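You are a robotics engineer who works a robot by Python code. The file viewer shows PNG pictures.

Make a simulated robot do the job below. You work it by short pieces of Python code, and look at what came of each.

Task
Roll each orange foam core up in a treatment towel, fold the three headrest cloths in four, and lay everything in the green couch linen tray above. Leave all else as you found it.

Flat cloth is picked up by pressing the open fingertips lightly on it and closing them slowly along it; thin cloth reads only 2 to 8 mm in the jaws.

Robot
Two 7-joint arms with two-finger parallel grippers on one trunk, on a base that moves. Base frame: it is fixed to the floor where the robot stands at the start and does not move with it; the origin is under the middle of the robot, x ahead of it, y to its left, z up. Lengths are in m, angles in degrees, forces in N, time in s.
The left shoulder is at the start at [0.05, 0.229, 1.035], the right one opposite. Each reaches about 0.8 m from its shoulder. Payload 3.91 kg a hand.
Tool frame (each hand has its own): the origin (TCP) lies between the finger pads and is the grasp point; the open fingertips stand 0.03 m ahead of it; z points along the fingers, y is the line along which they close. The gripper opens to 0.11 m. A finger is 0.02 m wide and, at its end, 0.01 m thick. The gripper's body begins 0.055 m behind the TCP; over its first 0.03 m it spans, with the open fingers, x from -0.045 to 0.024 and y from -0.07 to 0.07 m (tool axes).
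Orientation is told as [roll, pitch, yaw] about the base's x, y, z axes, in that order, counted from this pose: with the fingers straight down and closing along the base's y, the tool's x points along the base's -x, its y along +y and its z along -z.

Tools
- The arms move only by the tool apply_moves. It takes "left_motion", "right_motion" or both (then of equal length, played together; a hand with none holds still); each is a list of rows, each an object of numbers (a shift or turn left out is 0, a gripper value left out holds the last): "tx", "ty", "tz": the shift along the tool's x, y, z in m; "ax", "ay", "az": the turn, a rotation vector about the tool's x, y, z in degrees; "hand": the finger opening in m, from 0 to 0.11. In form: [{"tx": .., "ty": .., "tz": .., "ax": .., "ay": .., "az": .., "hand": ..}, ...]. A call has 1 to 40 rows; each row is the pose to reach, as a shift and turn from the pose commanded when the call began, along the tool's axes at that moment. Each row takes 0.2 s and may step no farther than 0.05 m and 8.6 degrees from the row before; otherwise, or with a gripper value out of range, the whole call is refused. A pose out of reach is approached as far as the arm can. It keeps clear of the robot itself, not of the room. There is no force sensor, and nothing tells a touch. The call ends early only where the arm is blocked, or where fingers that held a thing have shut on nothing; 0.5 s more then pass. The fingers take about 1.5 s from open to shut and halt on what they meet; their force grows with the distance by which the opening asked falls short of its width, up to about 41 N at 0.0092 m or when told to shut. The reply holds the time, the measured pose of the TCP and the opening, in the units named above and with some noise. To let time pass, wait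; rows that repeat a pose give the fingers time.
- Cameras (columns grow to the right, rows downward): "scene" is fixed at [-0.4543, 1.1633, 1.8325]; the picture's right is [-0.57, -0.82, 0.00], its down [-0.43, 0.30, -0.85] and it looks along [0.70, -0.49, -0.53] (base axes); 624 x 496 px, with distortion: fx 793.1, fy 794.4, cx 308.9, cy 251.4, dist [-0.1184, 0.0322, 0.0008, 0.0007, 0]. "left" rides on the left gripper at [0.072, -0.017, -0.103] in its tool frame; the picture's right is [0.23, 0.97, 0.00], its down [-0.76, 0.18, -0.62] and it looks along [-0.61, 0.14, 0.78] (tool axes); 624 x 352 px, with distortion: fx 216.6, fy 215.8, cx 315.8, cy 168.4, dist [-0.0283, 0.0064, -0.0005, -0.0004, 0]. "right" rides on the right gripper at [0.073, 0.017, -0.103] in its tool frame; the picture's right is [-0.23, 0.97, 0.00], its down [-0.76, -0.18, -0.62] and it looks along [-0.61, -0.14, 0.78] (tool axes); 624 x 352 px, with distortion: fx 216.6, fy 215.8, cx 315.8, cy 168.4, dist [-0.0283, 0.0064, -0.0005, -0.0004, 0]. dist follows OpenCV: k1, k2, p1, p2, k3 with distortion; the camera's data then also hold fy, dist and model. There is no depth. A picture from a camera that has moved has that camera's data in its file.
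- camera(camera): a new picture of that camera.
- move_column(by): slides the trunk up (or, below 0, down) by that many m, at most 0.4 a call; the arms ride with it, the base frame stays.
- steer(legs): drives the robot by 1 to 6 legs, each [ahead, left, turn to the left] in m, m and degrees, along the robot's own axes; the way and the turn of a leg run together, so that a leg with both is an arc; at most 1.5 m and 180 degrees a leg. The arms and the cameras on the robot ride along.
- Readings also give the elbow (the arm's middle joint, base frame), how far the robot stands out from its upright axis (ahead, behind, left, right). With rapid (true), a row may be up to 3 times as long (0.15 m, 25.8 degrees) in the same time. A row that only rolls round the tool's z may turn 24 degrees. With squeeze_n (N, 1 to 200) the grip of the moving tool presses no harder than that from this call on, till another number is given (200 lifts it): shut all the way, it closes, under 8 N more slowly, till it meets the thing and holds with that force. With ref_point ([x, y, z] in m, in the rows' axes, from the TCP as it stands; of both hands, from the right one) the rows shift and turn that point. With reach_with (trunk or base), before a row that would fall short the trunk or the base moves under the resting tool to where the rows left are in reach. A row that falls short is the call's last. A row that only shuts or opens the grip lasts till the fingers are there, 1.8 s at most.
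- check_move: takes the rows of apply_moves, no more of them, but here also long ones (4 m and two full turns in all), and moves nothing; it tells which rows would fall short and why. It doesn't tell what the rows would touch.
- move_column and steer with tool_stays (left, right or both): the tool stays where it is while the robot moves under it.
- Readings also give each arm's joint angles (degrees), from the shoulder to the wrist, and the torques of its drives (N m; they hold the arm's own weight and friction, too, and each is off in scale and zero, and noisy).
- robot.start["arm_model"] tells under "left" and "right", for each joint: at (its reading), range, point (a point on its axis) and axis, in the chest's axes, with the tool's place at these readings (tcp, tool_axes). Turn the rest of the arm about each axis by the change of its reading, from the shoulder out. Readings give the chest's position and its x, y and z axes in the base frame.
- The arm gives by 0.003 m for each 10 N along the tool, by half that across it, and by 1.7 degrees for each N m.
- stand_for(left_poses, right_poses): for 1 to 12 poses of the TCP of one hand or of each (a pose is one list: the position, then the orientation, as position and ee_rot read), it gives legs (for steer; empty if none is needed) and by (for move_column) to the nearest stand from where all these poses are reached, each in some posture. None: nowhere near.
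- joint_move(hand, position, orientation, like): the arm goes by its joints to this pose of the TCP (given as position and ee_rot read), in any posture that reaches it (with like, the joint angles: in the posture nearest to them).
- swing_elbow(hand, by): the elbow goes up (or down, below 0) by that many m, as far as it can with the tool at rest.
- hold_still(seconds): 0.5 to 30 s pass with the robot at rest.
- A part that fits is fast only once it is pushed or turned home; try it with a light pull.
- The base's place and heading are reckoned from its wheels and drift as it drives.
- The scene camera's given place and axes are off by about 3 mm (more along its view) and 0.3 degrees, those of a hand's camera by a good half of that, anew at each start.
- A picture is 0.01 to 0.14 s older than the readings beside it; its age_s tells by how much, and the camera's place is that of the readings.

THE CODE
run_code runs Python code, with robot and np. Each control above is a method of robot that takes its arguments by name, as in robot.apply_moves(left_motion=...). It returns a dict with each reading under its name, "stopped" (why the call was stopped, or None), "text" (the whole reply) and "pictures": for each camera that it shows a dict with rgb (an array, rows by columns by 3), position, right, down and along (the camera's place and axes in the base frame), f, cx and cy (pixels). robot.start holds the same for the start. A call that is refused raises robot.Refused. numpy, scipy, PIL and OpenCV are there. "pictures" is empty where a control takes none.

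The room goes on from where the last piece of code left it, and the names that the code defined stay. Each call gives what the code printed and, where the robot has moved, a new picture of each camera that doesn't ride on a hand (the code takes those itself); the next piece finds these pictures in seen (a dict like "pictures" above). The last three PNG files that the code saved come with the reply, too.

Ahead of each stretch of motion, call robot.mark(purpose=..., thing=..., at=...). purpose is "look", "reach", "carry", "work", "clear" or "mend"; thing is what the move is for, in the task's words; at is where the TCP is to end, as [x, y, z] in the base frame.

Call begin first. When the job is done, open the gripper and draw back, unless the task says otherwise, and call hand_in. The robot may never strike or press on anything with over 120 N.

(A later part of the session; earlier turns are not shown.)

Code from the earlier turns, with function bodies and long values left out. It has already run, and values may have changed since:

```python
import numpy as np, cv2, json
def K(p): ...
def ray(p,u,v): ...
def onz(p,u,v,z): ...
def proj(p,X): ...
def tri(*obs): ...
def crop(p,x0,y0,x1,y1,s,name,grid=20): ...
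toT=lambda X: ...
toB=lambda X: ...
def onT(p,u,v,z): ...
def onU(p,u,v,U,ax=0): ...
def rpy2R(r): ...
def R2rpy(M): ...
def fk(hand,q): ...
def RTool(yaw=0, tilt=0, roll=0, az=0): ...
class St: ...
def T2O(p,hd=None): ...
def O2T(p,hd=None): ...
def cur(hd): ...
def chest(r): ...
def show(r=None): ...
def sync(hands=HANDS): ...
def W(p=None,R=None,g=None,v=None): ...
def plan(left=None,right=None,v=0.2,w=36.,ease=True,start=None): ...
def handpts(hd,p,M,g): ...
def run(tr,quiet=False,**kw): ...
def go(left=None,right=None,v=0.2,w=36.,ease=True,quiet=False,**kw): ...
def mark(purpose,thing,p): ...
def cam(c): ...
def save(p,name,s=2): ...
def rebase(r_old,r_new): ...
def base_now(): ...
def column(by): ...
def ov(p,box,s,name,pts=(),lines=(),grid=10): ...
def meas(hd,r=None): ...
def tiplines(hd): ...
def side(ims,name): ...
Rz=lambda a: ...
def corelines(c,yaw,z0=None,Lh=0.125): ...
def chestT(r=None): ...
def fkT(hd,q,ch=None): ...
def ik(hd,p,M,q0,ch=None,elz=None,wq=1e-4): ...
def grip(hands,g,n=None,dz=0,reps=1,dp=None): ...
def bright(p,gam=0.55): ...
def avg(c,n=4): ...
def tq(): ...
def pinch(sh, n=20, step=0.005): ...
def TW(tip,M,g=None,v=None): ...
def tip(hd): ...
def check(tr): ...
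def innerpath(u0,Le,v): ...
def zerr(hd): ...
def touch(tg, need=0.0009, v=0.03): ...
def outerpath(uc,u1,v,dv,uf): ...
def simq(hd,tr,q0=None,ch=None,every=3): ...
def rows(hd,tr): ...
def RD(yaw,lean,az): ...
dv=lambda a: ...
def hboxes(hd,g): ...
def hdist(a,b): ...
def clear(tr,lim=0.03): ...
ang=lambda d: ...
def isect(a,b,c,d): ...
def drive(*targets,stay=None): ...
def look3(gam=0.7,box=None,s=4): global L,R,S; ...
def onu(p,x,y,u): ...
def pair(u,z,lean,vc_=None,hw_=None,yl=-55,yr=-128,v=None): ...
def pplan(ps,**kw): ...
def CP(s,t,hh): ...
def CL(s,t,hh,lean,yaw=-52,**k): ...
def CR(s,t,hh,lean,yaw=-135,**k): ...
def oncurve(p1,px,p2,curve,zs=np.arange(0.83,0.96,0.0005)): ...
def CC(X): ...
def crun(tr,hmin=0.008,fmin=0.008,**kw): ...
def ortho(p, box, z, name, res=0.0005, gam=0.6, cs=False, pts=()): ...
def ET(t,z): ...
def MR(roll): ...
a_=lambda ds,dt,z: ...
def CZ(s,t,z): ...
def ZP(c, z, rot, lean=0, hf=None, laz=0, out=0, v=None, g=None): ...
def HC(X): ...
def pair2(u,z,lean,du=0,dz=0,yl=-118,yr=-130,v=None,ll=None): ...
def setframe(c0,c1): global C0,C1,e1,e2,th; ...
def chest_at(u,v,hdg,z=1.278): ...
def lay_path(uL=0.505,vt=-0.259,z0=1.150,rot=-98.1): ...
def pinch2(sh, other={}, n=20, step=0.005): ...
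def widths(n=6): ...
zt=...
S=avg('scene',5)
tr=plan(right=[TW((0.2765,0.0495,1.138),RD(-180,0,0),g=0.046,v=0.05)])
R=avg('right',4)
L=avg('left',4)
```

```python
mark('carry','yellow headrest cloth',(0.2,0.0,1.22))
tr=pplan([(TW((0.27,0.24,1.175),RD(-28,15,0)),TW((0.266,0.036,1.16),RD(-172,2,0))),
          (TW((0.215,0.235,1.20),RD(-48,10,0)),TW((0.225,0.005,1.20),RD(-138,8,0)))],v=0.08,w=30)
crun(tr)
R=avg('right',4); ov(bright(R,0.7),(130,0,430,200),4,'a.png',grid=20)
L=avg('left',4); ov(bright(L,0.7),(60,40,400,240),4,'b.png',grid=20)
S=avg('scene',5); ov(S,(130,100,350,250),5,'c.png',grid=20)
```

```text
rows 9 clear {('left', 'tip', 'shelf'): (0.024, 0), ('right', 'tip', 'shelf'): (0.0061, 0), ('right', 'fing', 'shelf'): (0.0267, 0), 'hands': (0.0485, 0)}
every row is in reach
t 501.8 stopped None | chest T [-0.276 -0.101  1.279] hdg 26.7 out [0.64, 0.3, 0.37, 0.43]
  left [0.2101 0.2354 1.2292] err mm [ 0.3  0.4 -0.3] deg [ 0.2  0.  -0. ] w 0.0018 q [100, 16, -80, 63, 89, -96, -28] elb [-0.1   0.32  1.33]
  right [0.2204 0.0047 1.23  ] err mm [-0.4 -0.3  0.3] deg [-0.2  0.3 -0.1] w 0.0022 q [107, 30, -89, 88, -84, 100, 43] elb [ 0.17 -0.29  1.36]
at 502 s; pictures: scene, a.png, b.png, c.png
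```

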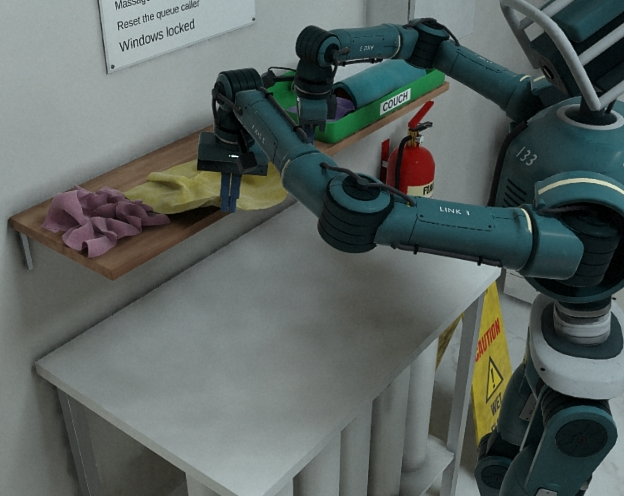

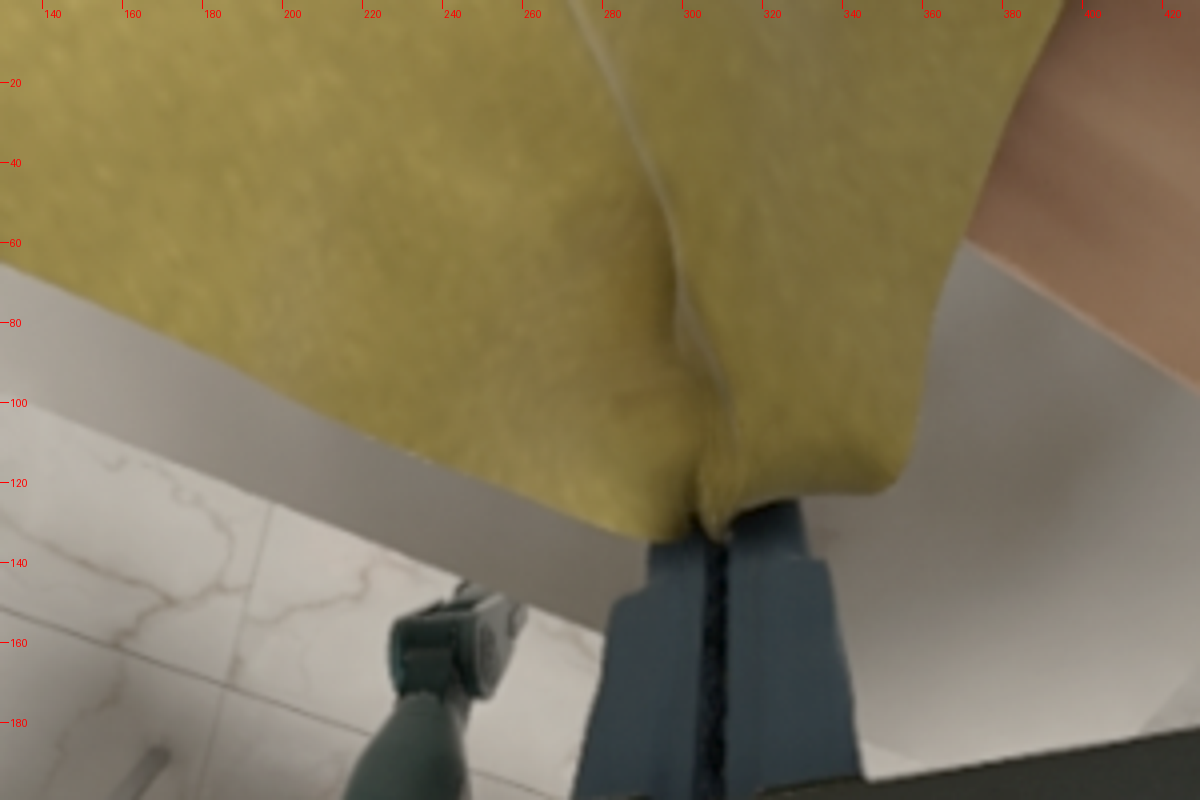

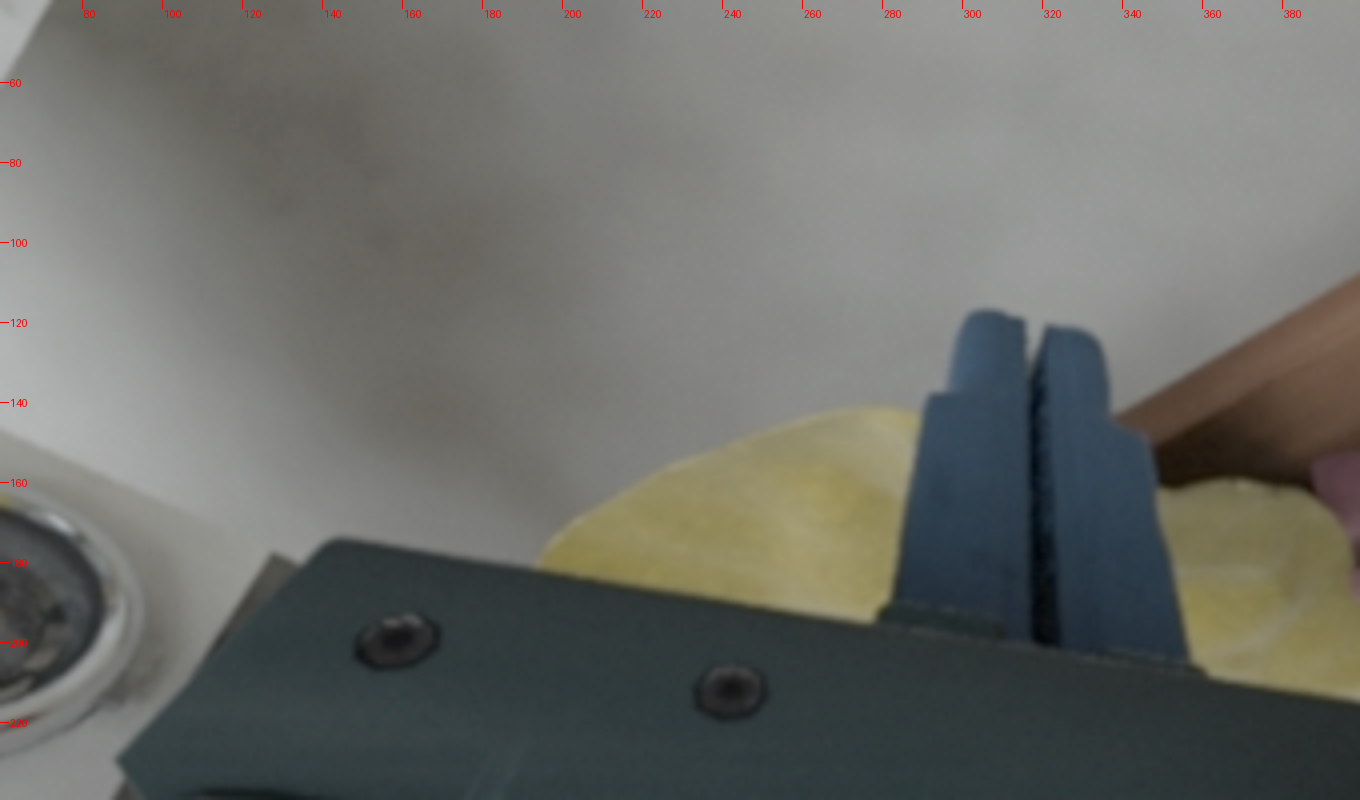

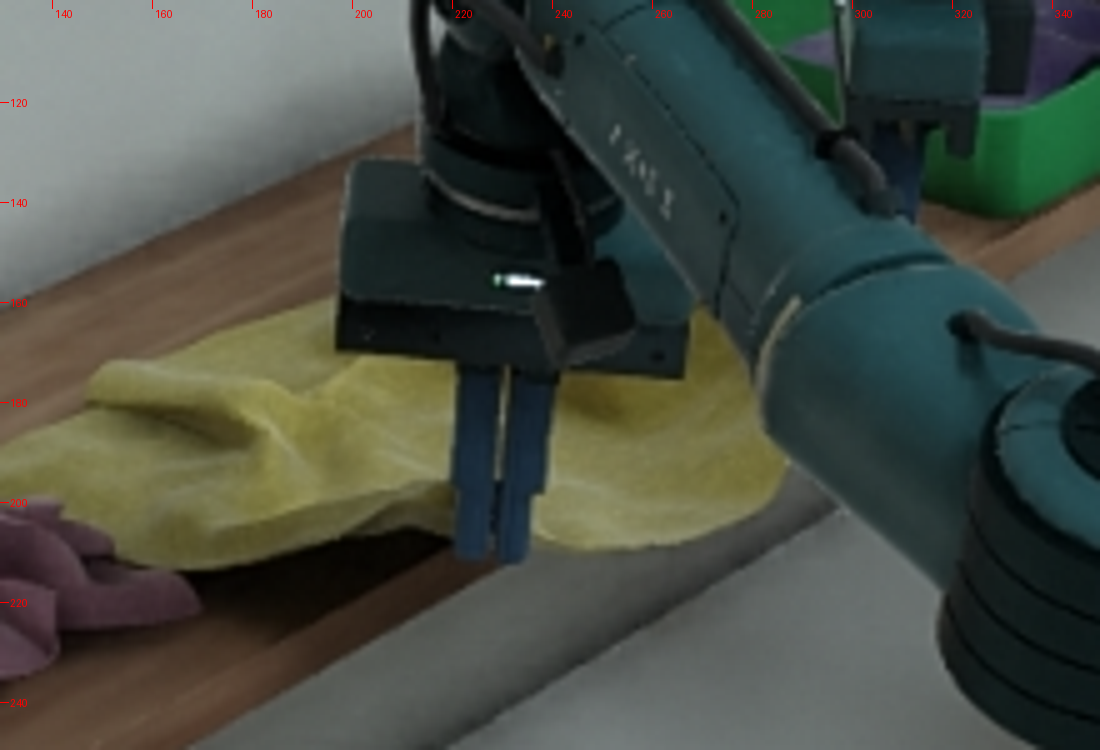

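```python
cb=np.array([-0.276,-0.101])
def rotpair(u,z,lean,dh,hw_=0.126,yl=-52,yr=-130,ll=None,v=None,vc_=-0.125):
    out=[]
    for sg,yw,ln in((1,yl,lean if ll is None else ll),(-1,yr,lean)):
        p=cb+(Rz(dh)@np.r_[np.array([u,vc_+sg*hw_])-cb,0])[:2]
        out.append(TW((*p,z),RD(yw+dh,ln,dh),v=v))
    return tuple(out)
tr=pplan([(TW((0.16,0.21,1.25),RD(-45,5,0)),TW((0.19,-0.033,1.25),RD(-126,5,0))),
          (TW((0.075,0.16,1.285),RD(-39,0,0)),TW((0.132,-0.083,1.285),RD(-117,0,0))),
          rotpair(0.0,1.185,-16,19.7,ll=-13)],v=0.11,w=30)
crun(tr)
look3()
```

```text
rows 17 clear {}
every row is in reach
t 505.8 stopped None | chest T [-0.276 -0.101  1.28 ] hdg 26.7 out [0.4, 0.3, 0.42, 0.54]
  left [-0.0445  0.0899  1.2142] err mm [-0.4 -0.5 -0. ] deg [ 0.1 -0.1 -0.2] w 0.0014 q [114, 29, -91, 117, 126, -92, 29] elb [-0.16  0.36  1.39]
  right [ 0.0421 -0.1464  1.214 ] err mm [-0.1 -0.   0.2] deg [ 0.1 -0.1  0. ] w 0.0022 q [116, 56, -94, 128, -52, 98, 31] elb [ 0.13 -0.43  1.36]
at 506 s; pictures: scene, a.png, b.png, c.png
```

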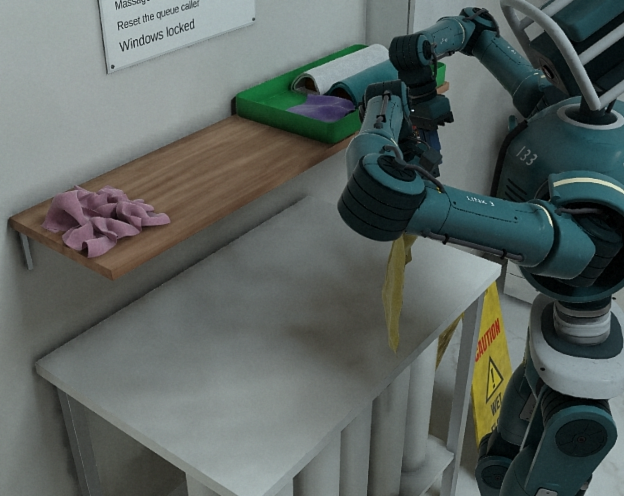

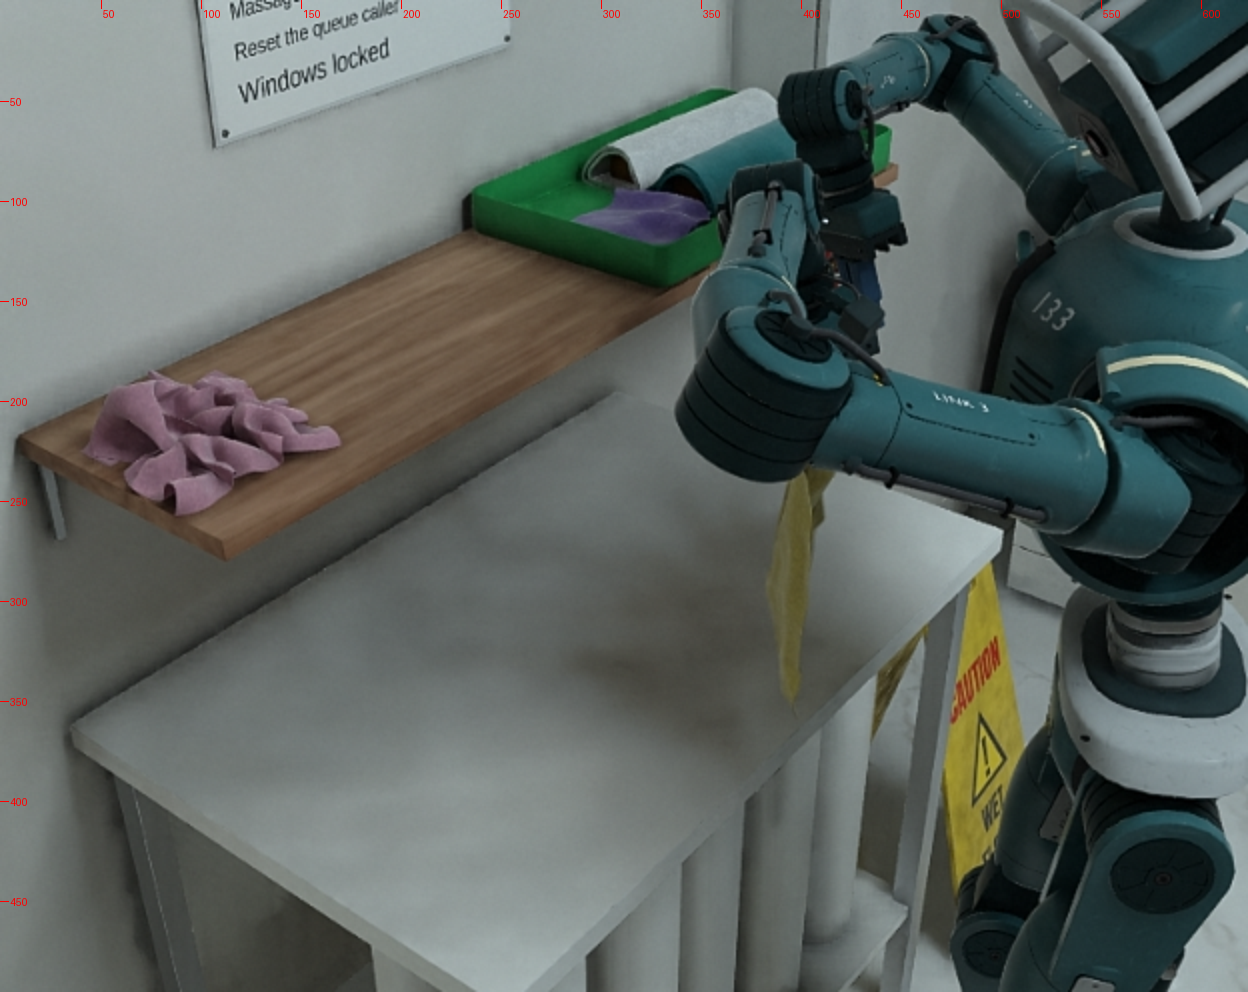

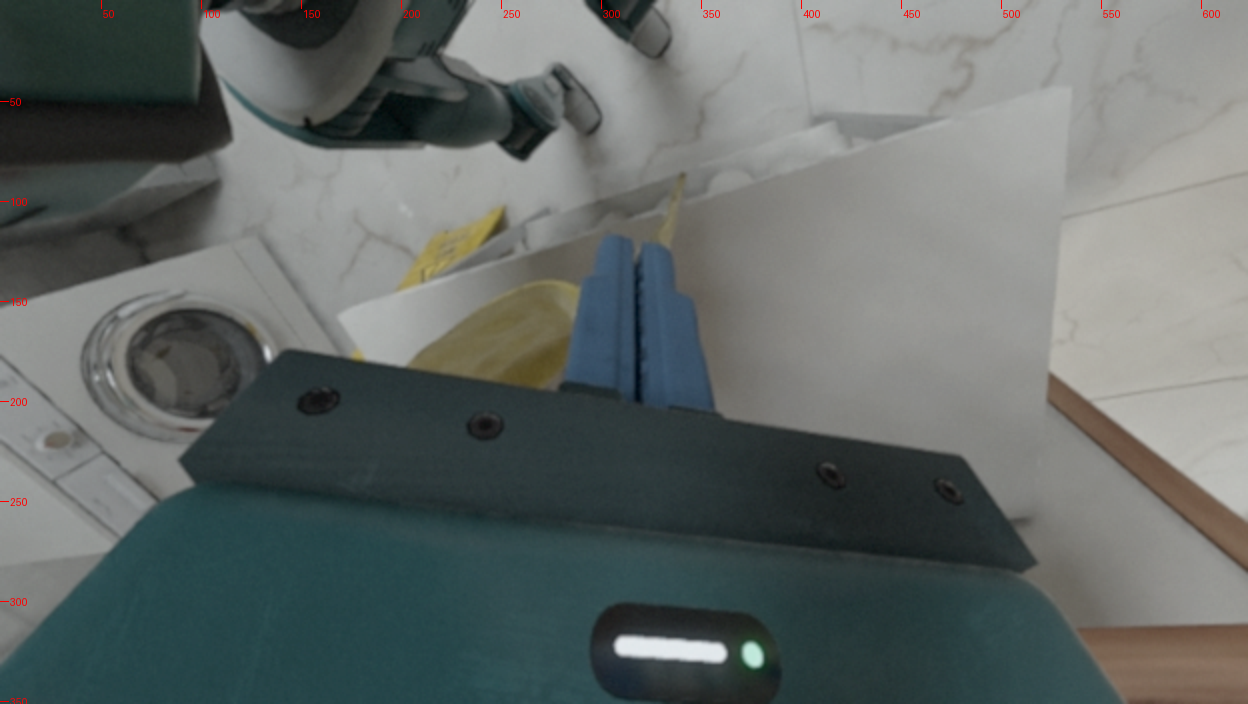

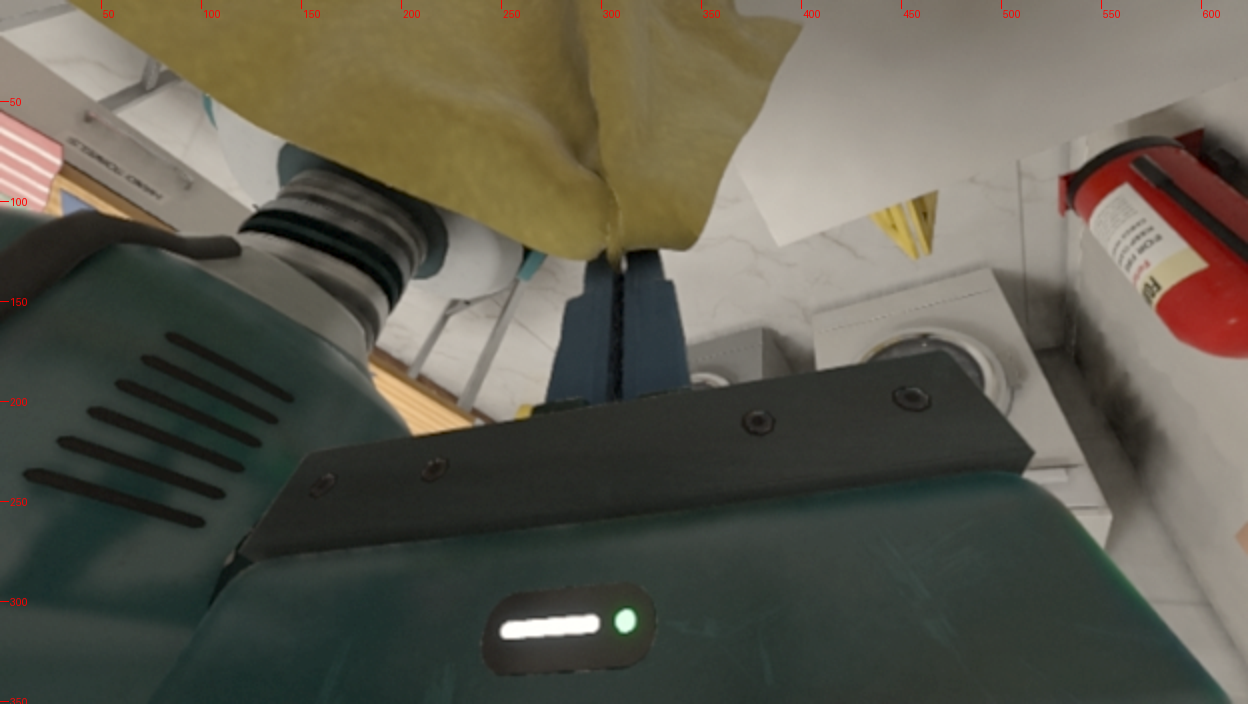

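```python
c,h=base_now(); drive((c[0],c[1],7.0))
look3()
print(tip('left'),tip('right'))
```

```text
legs [[0.0, 0.0, -19.702]]
t 509.8 stopped None | chest T [-0.276 -0.101  1.28 ] hdg 7.5 out [0.4, 0.3, 0.42, 0.54]
  left [0.006  0.0036 1.2139] err mm [0. 0. 0.] deg [0. 0. 0.] w 0.0018 q [114, 29, -91, 117, 126, -92, 29] elb [-0.02  0.3   1.39]
  right [ 0.008  -0.2533  1.2141] err mm [0. 0. 0.] deg [ 0. -0.  0.] w 0.0022 q [116, 56, -93, 128, -52, 98, 31] elb [ 0.   -0.54  1.36]
[-0.0008  0.0036  1.1847] [-0.0002 -0.2534  1.1853]
at 510 s; pictures: scene, a.png, b.png, c.png
```

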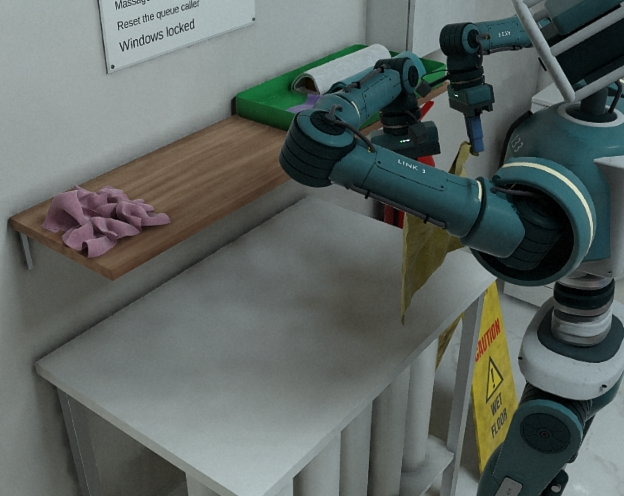

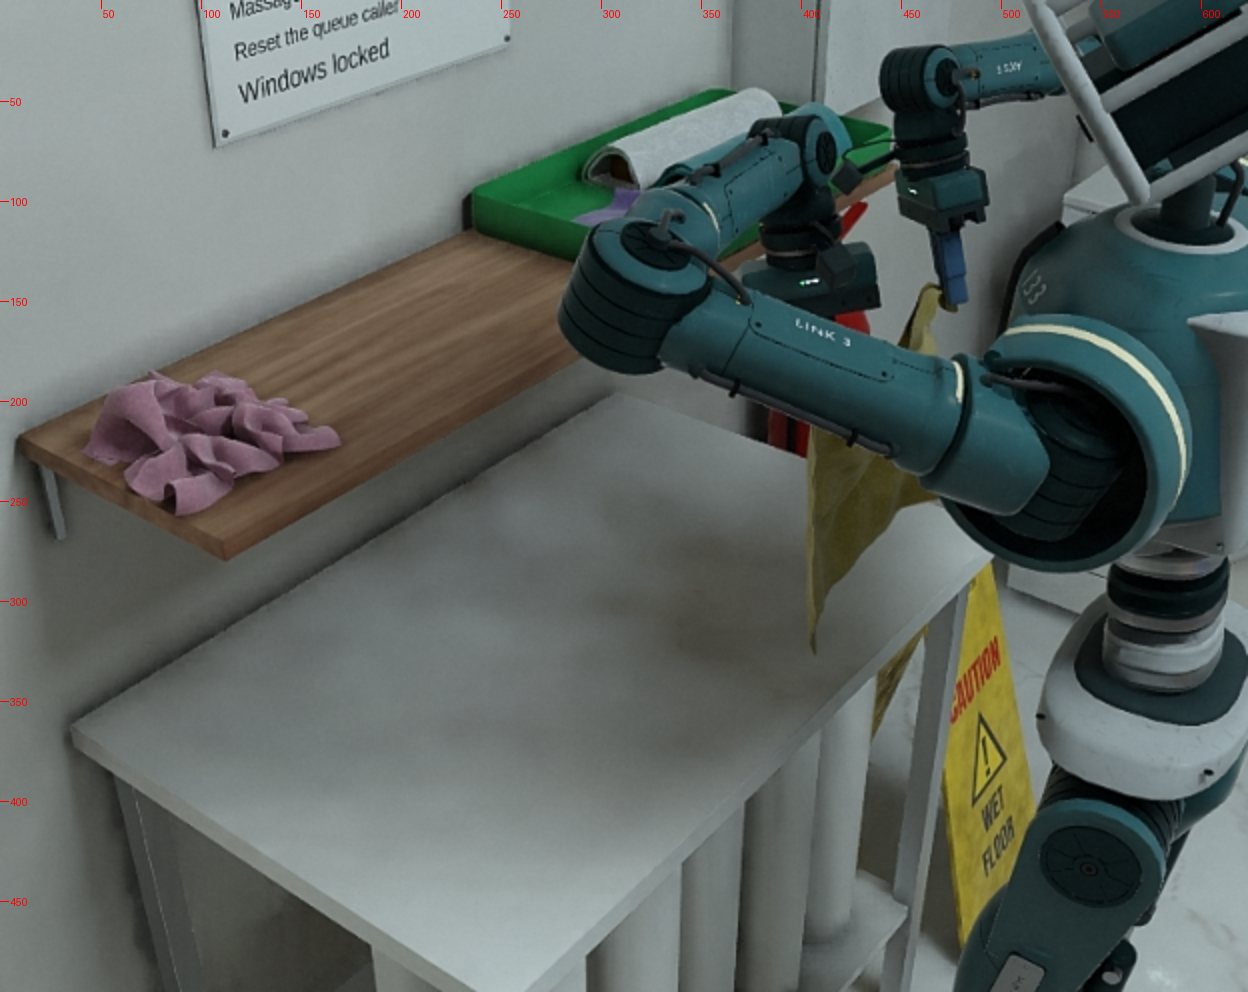

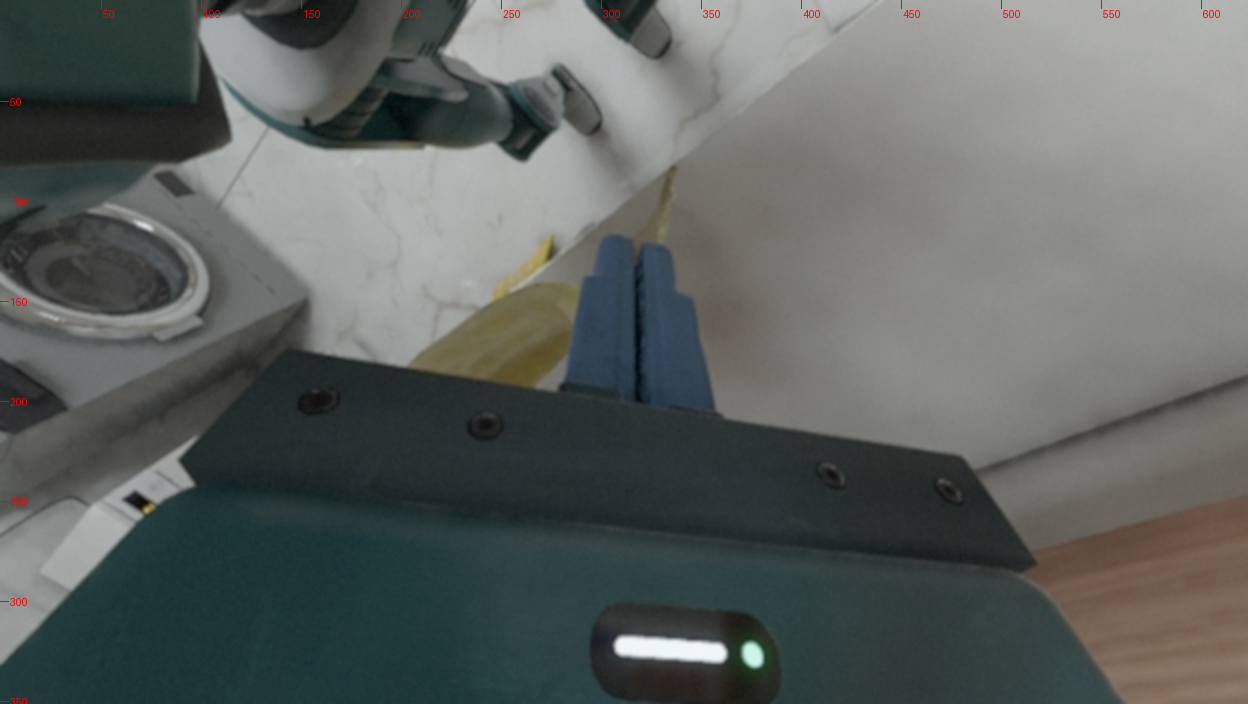

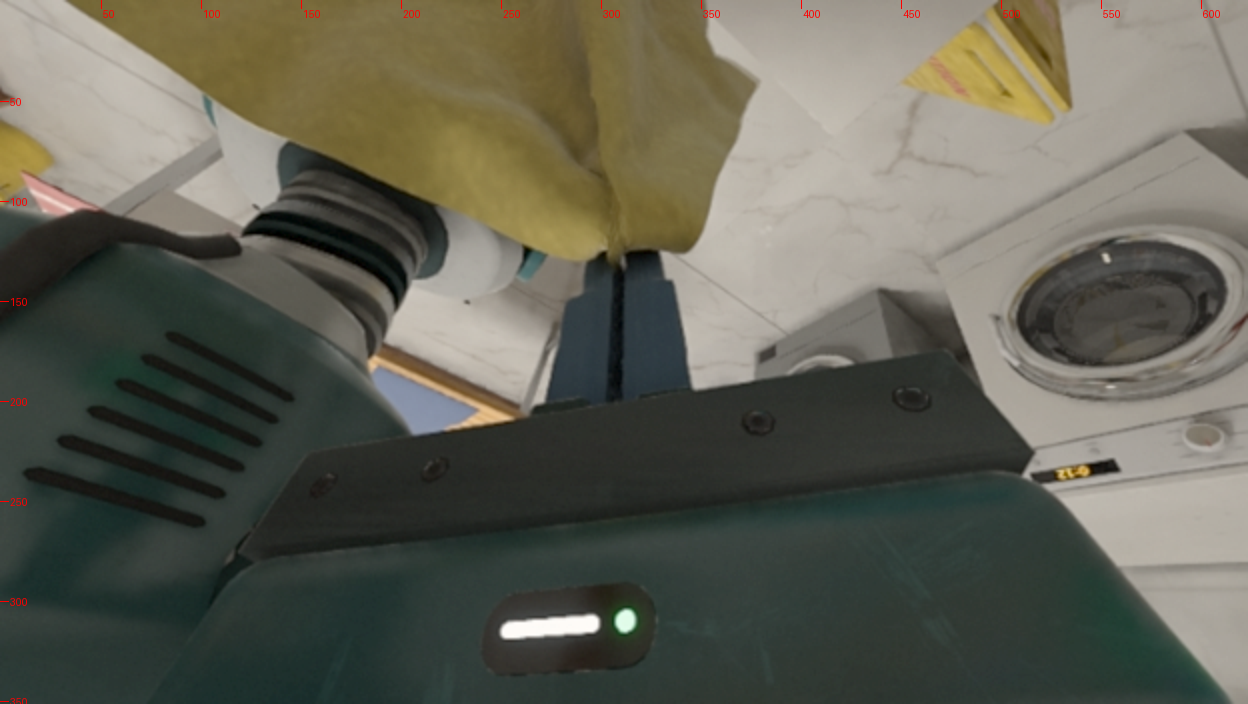

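```python
for uu in (-0.015,0.0,0.015):
    print('u',uu)
    print(' R',[onu(R,*p,uu).round(3).tolist() for p in [(285,130),(250,115),(200,92),(150,74),(100,44),(35,0)]])
    print(' L',[onu(L,*p,uu).round(3).tolist() for p in [(288,143),(265,141),(230,160),(205,183)]])
print('low-left',tri((S,407,327),(L,337,83)))
print('low-right',onu(R,378,41,0.0))
ov(S,(380,120,500,340),5,'a.png',grid=20)
```

```text
u -0.015
 R [[-0.015, -0.237, 1.183], [-0.015, -0.212, 1.188], [-0.015, -0.181, 1.194], [-0.015, -0.157, 1.202], [-0.015, -0.134, 1.202], [-0.015, -0.106, 1.198]]
 L [[-0.015, 0.009, 1.243], [-0.015, -0.051, 1.151], [-0.015, -0.232, 0.983], [-0.015, -0.223, 1.074]]
u 0.0
 R [[0.0, -0.233, 1.198], [0.0, -0.211, 1.203], [0.0, -0.185, 1.208], [0.0, -0.164, 1.215], [-0.0, -0.144, 1.215], [0.0, -0.12, 1.212]]
 L [[0.0, -0.038, 1.143], [0.0, -0.169, 0.943], [0.0, -0.564, 0.577], [0.0, -0.545, 0.775]]
u 0.015
 R [[0.015, -0.229, 1.214], [0.015, -0.211, 1.218], [0.015, -0.188, 1.222], [0.015, -0.172, 1.228], [0.015, -0.154, 1.228], [0.015, -0.134, 1.226]]
 L [[0.015, -0.086, 1.043], [0.015, -0.288, 0.735], [0.015, -0.896, 0.171], [0.015, -0.867, 0.476]]
low-left (array([-0.0049,  0.0021,  0.9174]), [0.0038, 0.0038])
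low-right [ 0.     -0.3258  0.8973]
at 510 s; pictures: a.png
```

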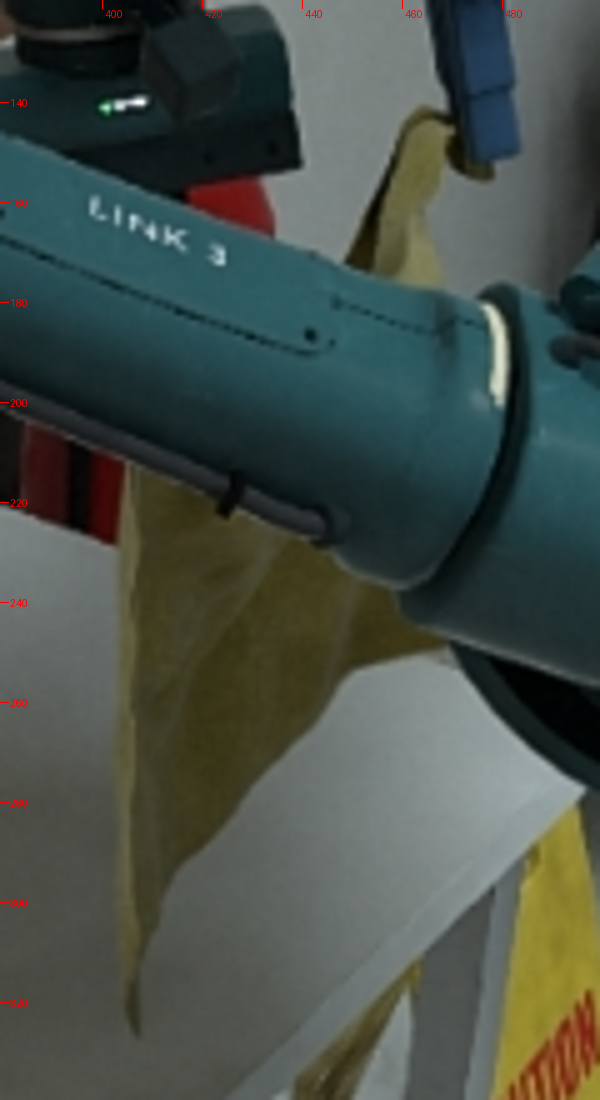

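```python
vc=-0.125; hw=0.128
mark('work','yellow headrest cloth, spread on the table',(0.26,-0.125,0.957))
tr=pplan([pair2(-0.052,1.135,-27,yl=-52,ll=-22,v=0.07),pair2(-0.048,1.05,-26,yl=-52,ll=-22),pair2(0.0,0.985,-14,yl=-52),pair2(0.10,0.945,2,yl=-52),pair2(0.27,0.93,26,yl=-52)],v=0.13,w=25)
crun(tr)
look3()
ortho(S,(-0.05,0.36,-0.36,0.12),0.831,'c.png',res=0.0005)
```

```text
rows 23 clear {('left', 'body', 'shelf'): (0.0273, 22), ('right', 'cam', 'shelf'): (0.0147, 22)}
every row is in reach
t 515.2 stopped None | chest T [-0.276 -0.101  1.28 ] hdg 7.4 out [0.57, 0.3, 0.36, 0.5]
  left [0.257  0.0021 0.9573] err mm [ 0.2 -0.9  0.3] deg [-0.1  0.3  0. ] w 0.0014 q [89, 14, -117, 86, 63, -54, 27] elb [0.04 0.23 1.27]
  right [ 0.2575 -0.2529  0.9574] err mm [0.6 0.1 0.4] deg [ 0.2 -0.   0. ] w 0.0022 q [86, 44, -114, 100, -126, 57, 30] elb [ 0.06 -0.49  1.26]
at 515 s; pictures: scene, a.png, b.png, c.png
```

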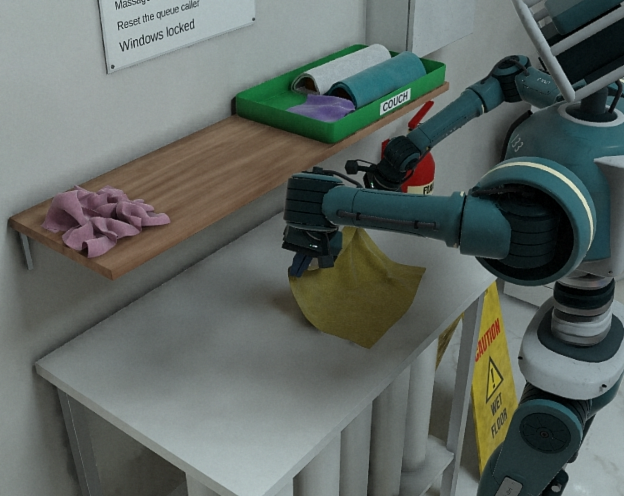

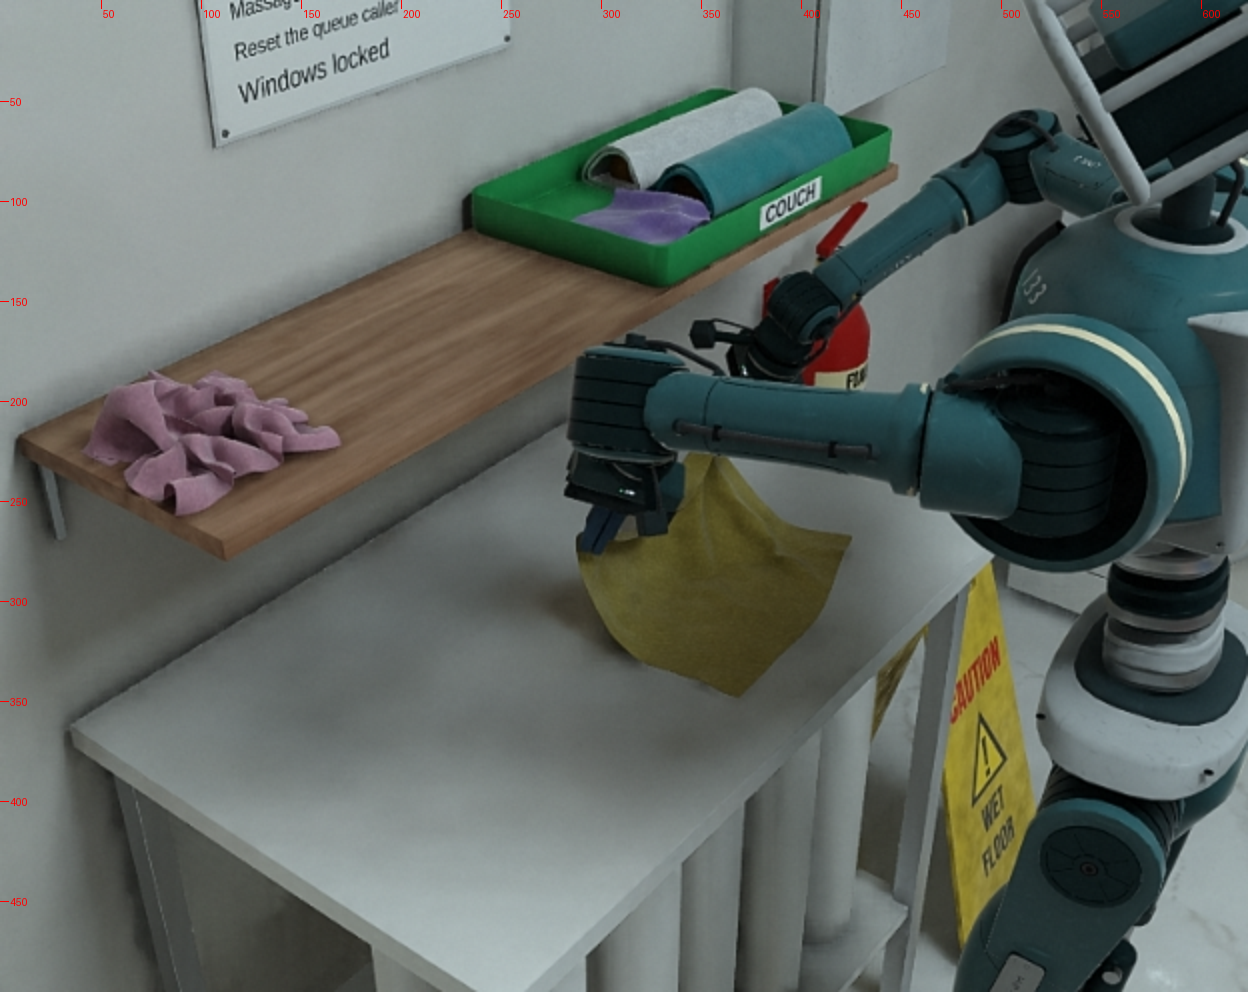

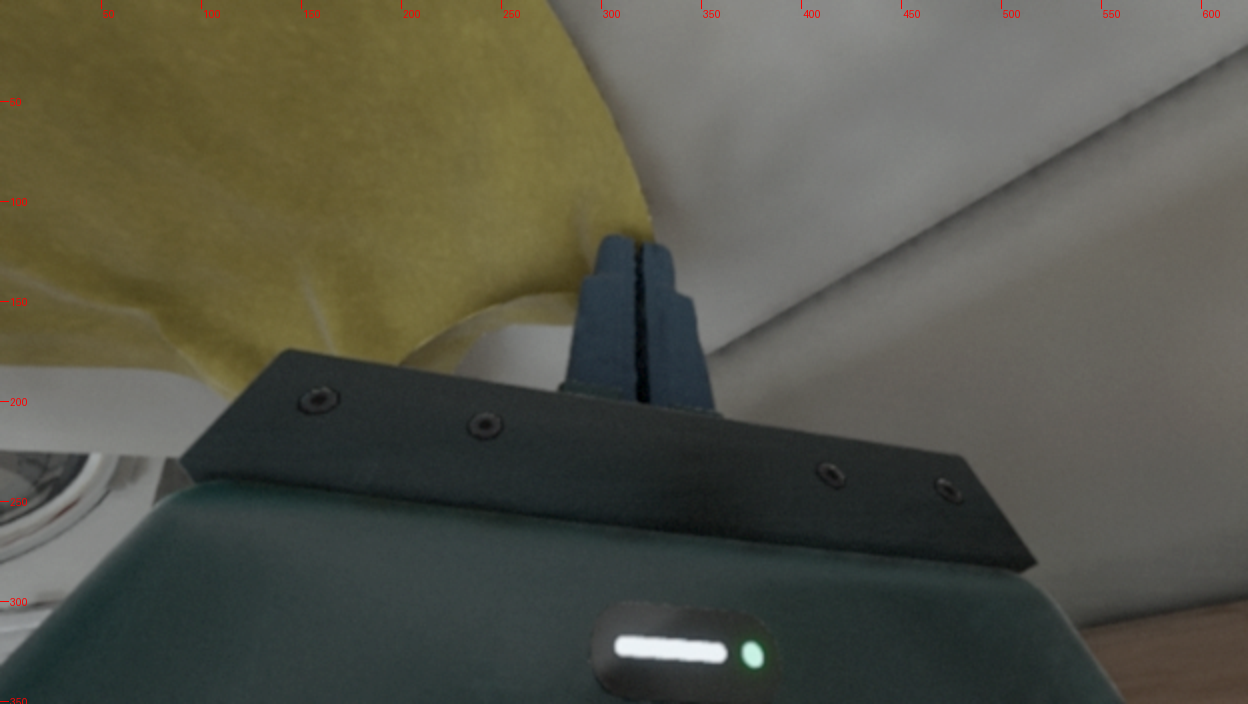

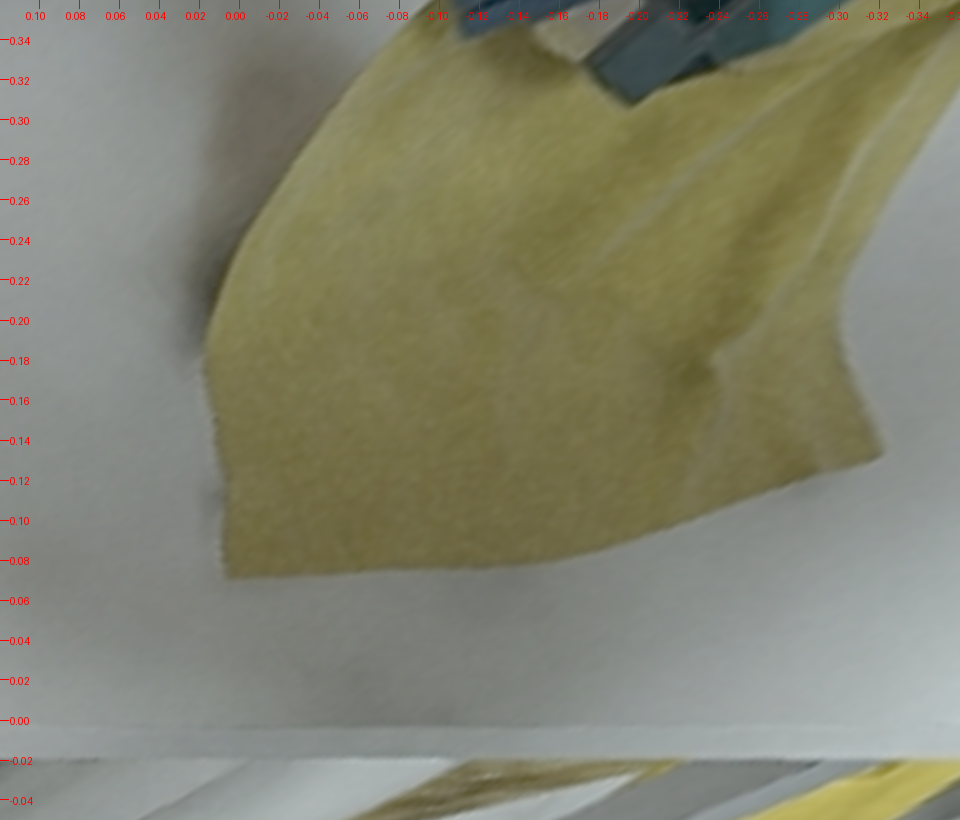

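```python
save(bright(R,0.7),'a.png'); ov(S,(270,200,450,370),6,'b.png',grid=20)
ortho(L,(-0.0,0.36,-0.36,0.06),0.831,'c.png',res=0.0005)
```

```text
at 515 s; pictures: a.png, b.png, c.png
```

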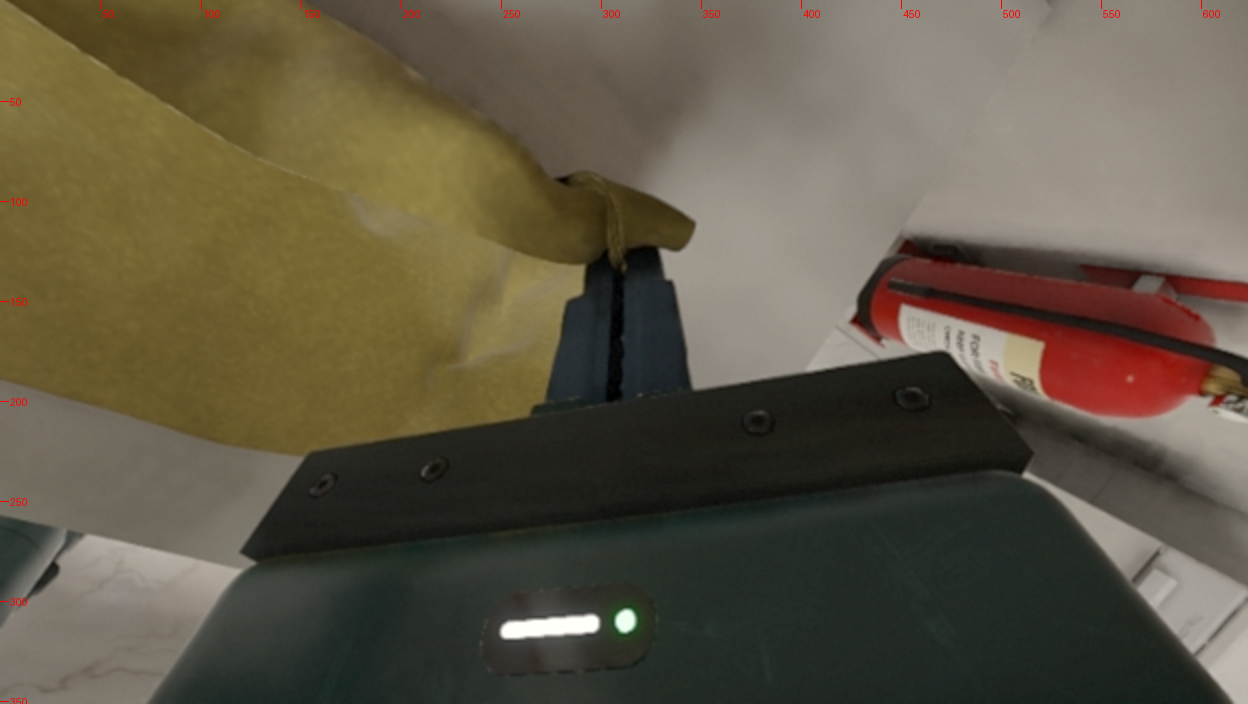

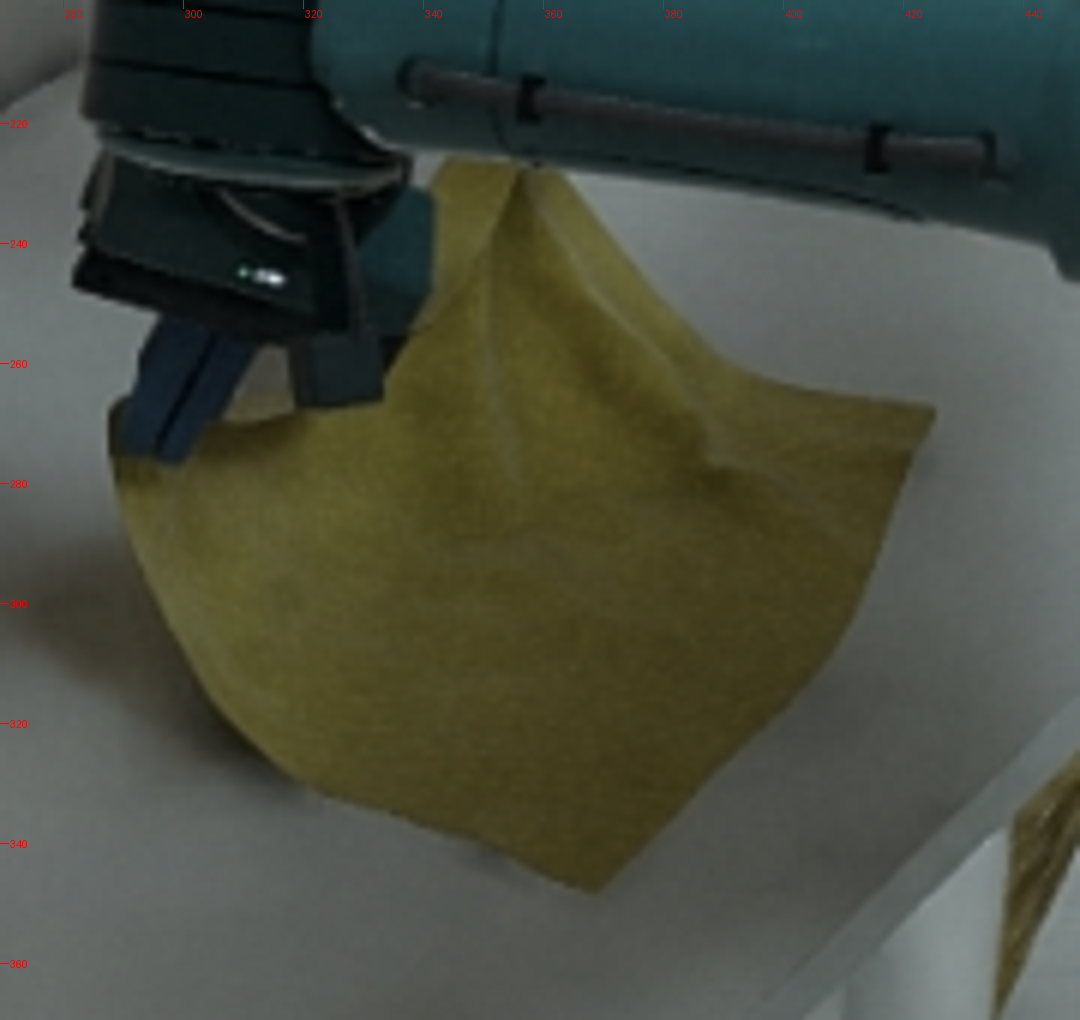

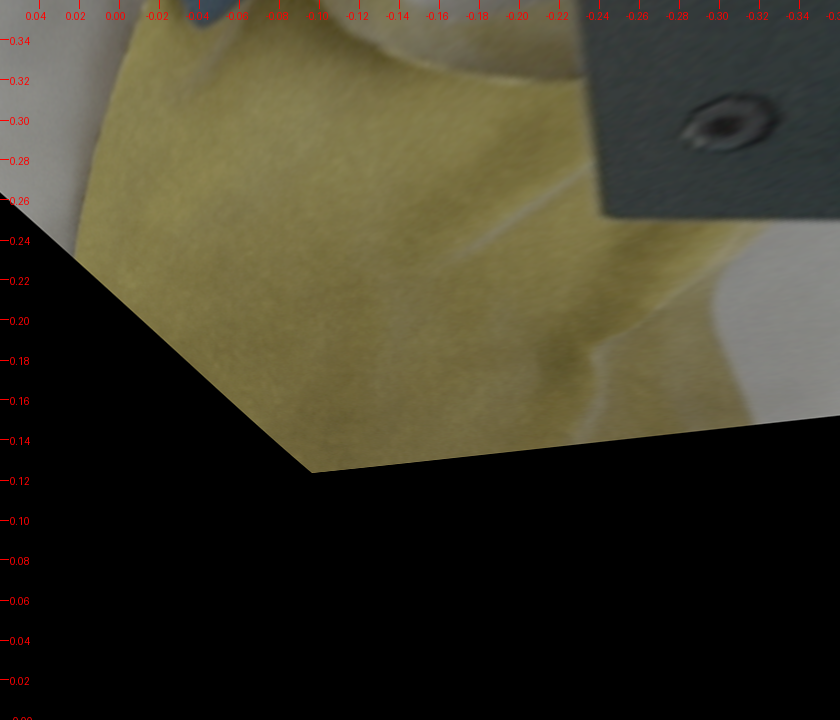

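```python
def dens(c,n=12):
    c=np.array(c,float); return np.vstack([np.linspace(a,b,n,endpoint=False) for a,b in zip(c,c[1:])]+[c[-1:]])
def curve3(p1,pxs,p2,curve,zs=np.arange(0.84,0.98,0.0005)):
    cv=dens(curve); out=[]
    for px in pxs:
        best=None
        for z in zs:
            X=onz(p1,*px,z); q=np.array(proj(p2,X)).ravel()[:2]; d=np.linalg.norm(cv-q,axis=1).min()
            if best is None or d<best[0]: best=(d,X)
        out.append(np.r_[best[1],best[0]])
    return np.array(out)
Rc=[(0,0),(30,18),(62,39),(100,62),(125,76),(150,87),(175,97),(210,108),(240,118),(262,127),(280,131),(295,128)]
print(curve3(S,[(304,270),(312,270),(318,269),(335,257),(342,251),(349,242),(353,234),(356,228)],R,Rc).round(3))
print(curve3(L,[(287,146),(270,147),(250,152),(230,161),(215,170),(200,181)],R,Rc).round(3))
print(curve3(L,[(287,146),(270,147),(250,152),(230,161),(215,170),(200,181)],S,[(296,268),(304,270),(312,270),(318,269),(327,265),(335,257),(342,251),(349,242),(353,234),(356,228)]).round(3))
ov(bright(R,0.7),(0,0,360,200),4,'a.png',grid=20); ov(bright(L,0.6),(100,90,380,220),5,'b.png',grid=20)
```

```text
[[  0.292  -0.067   0.892 103.072]
 [  0.273  -0.069   0.899  67.239]
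 [  0.26   -0.074   0.904  41.881]
 [  0.241  -0.109   0.924   0.704]
 [  0.24   -0.134   0.928   0.514]
 [  0.243  -0.164   0.935   0.472]
 [  0.249  -0.188   0.942   0.131]
 [  0.254  -0.206   0.947   0.568]]
[[  0.319  -0.056   0.88  151.037]
 [  0.296  -0.061   0.888 111.667]
 [  0.276  -0.068   0.898  74.135]
 [  0.26   -0.077   0.908  42.487]
 [  0.25   -0.084   0.917  20.904]
 [  0.242  -0.092   0.925   1.585]]
[[ 0.262 -0.018  0.932  0.167]
 [ 0.264 -0.035  0.92   0.035]
 [ 0.274 -0.067  0.9    0.059]
 [ 0.319 -0.151  0.84   0.073]
 [ 0.315 -0.18   0.84   0.766]
 [ 0.28  -0.156  0.88   0.067]]
at 515 s; pictures: a.png, b.png
```

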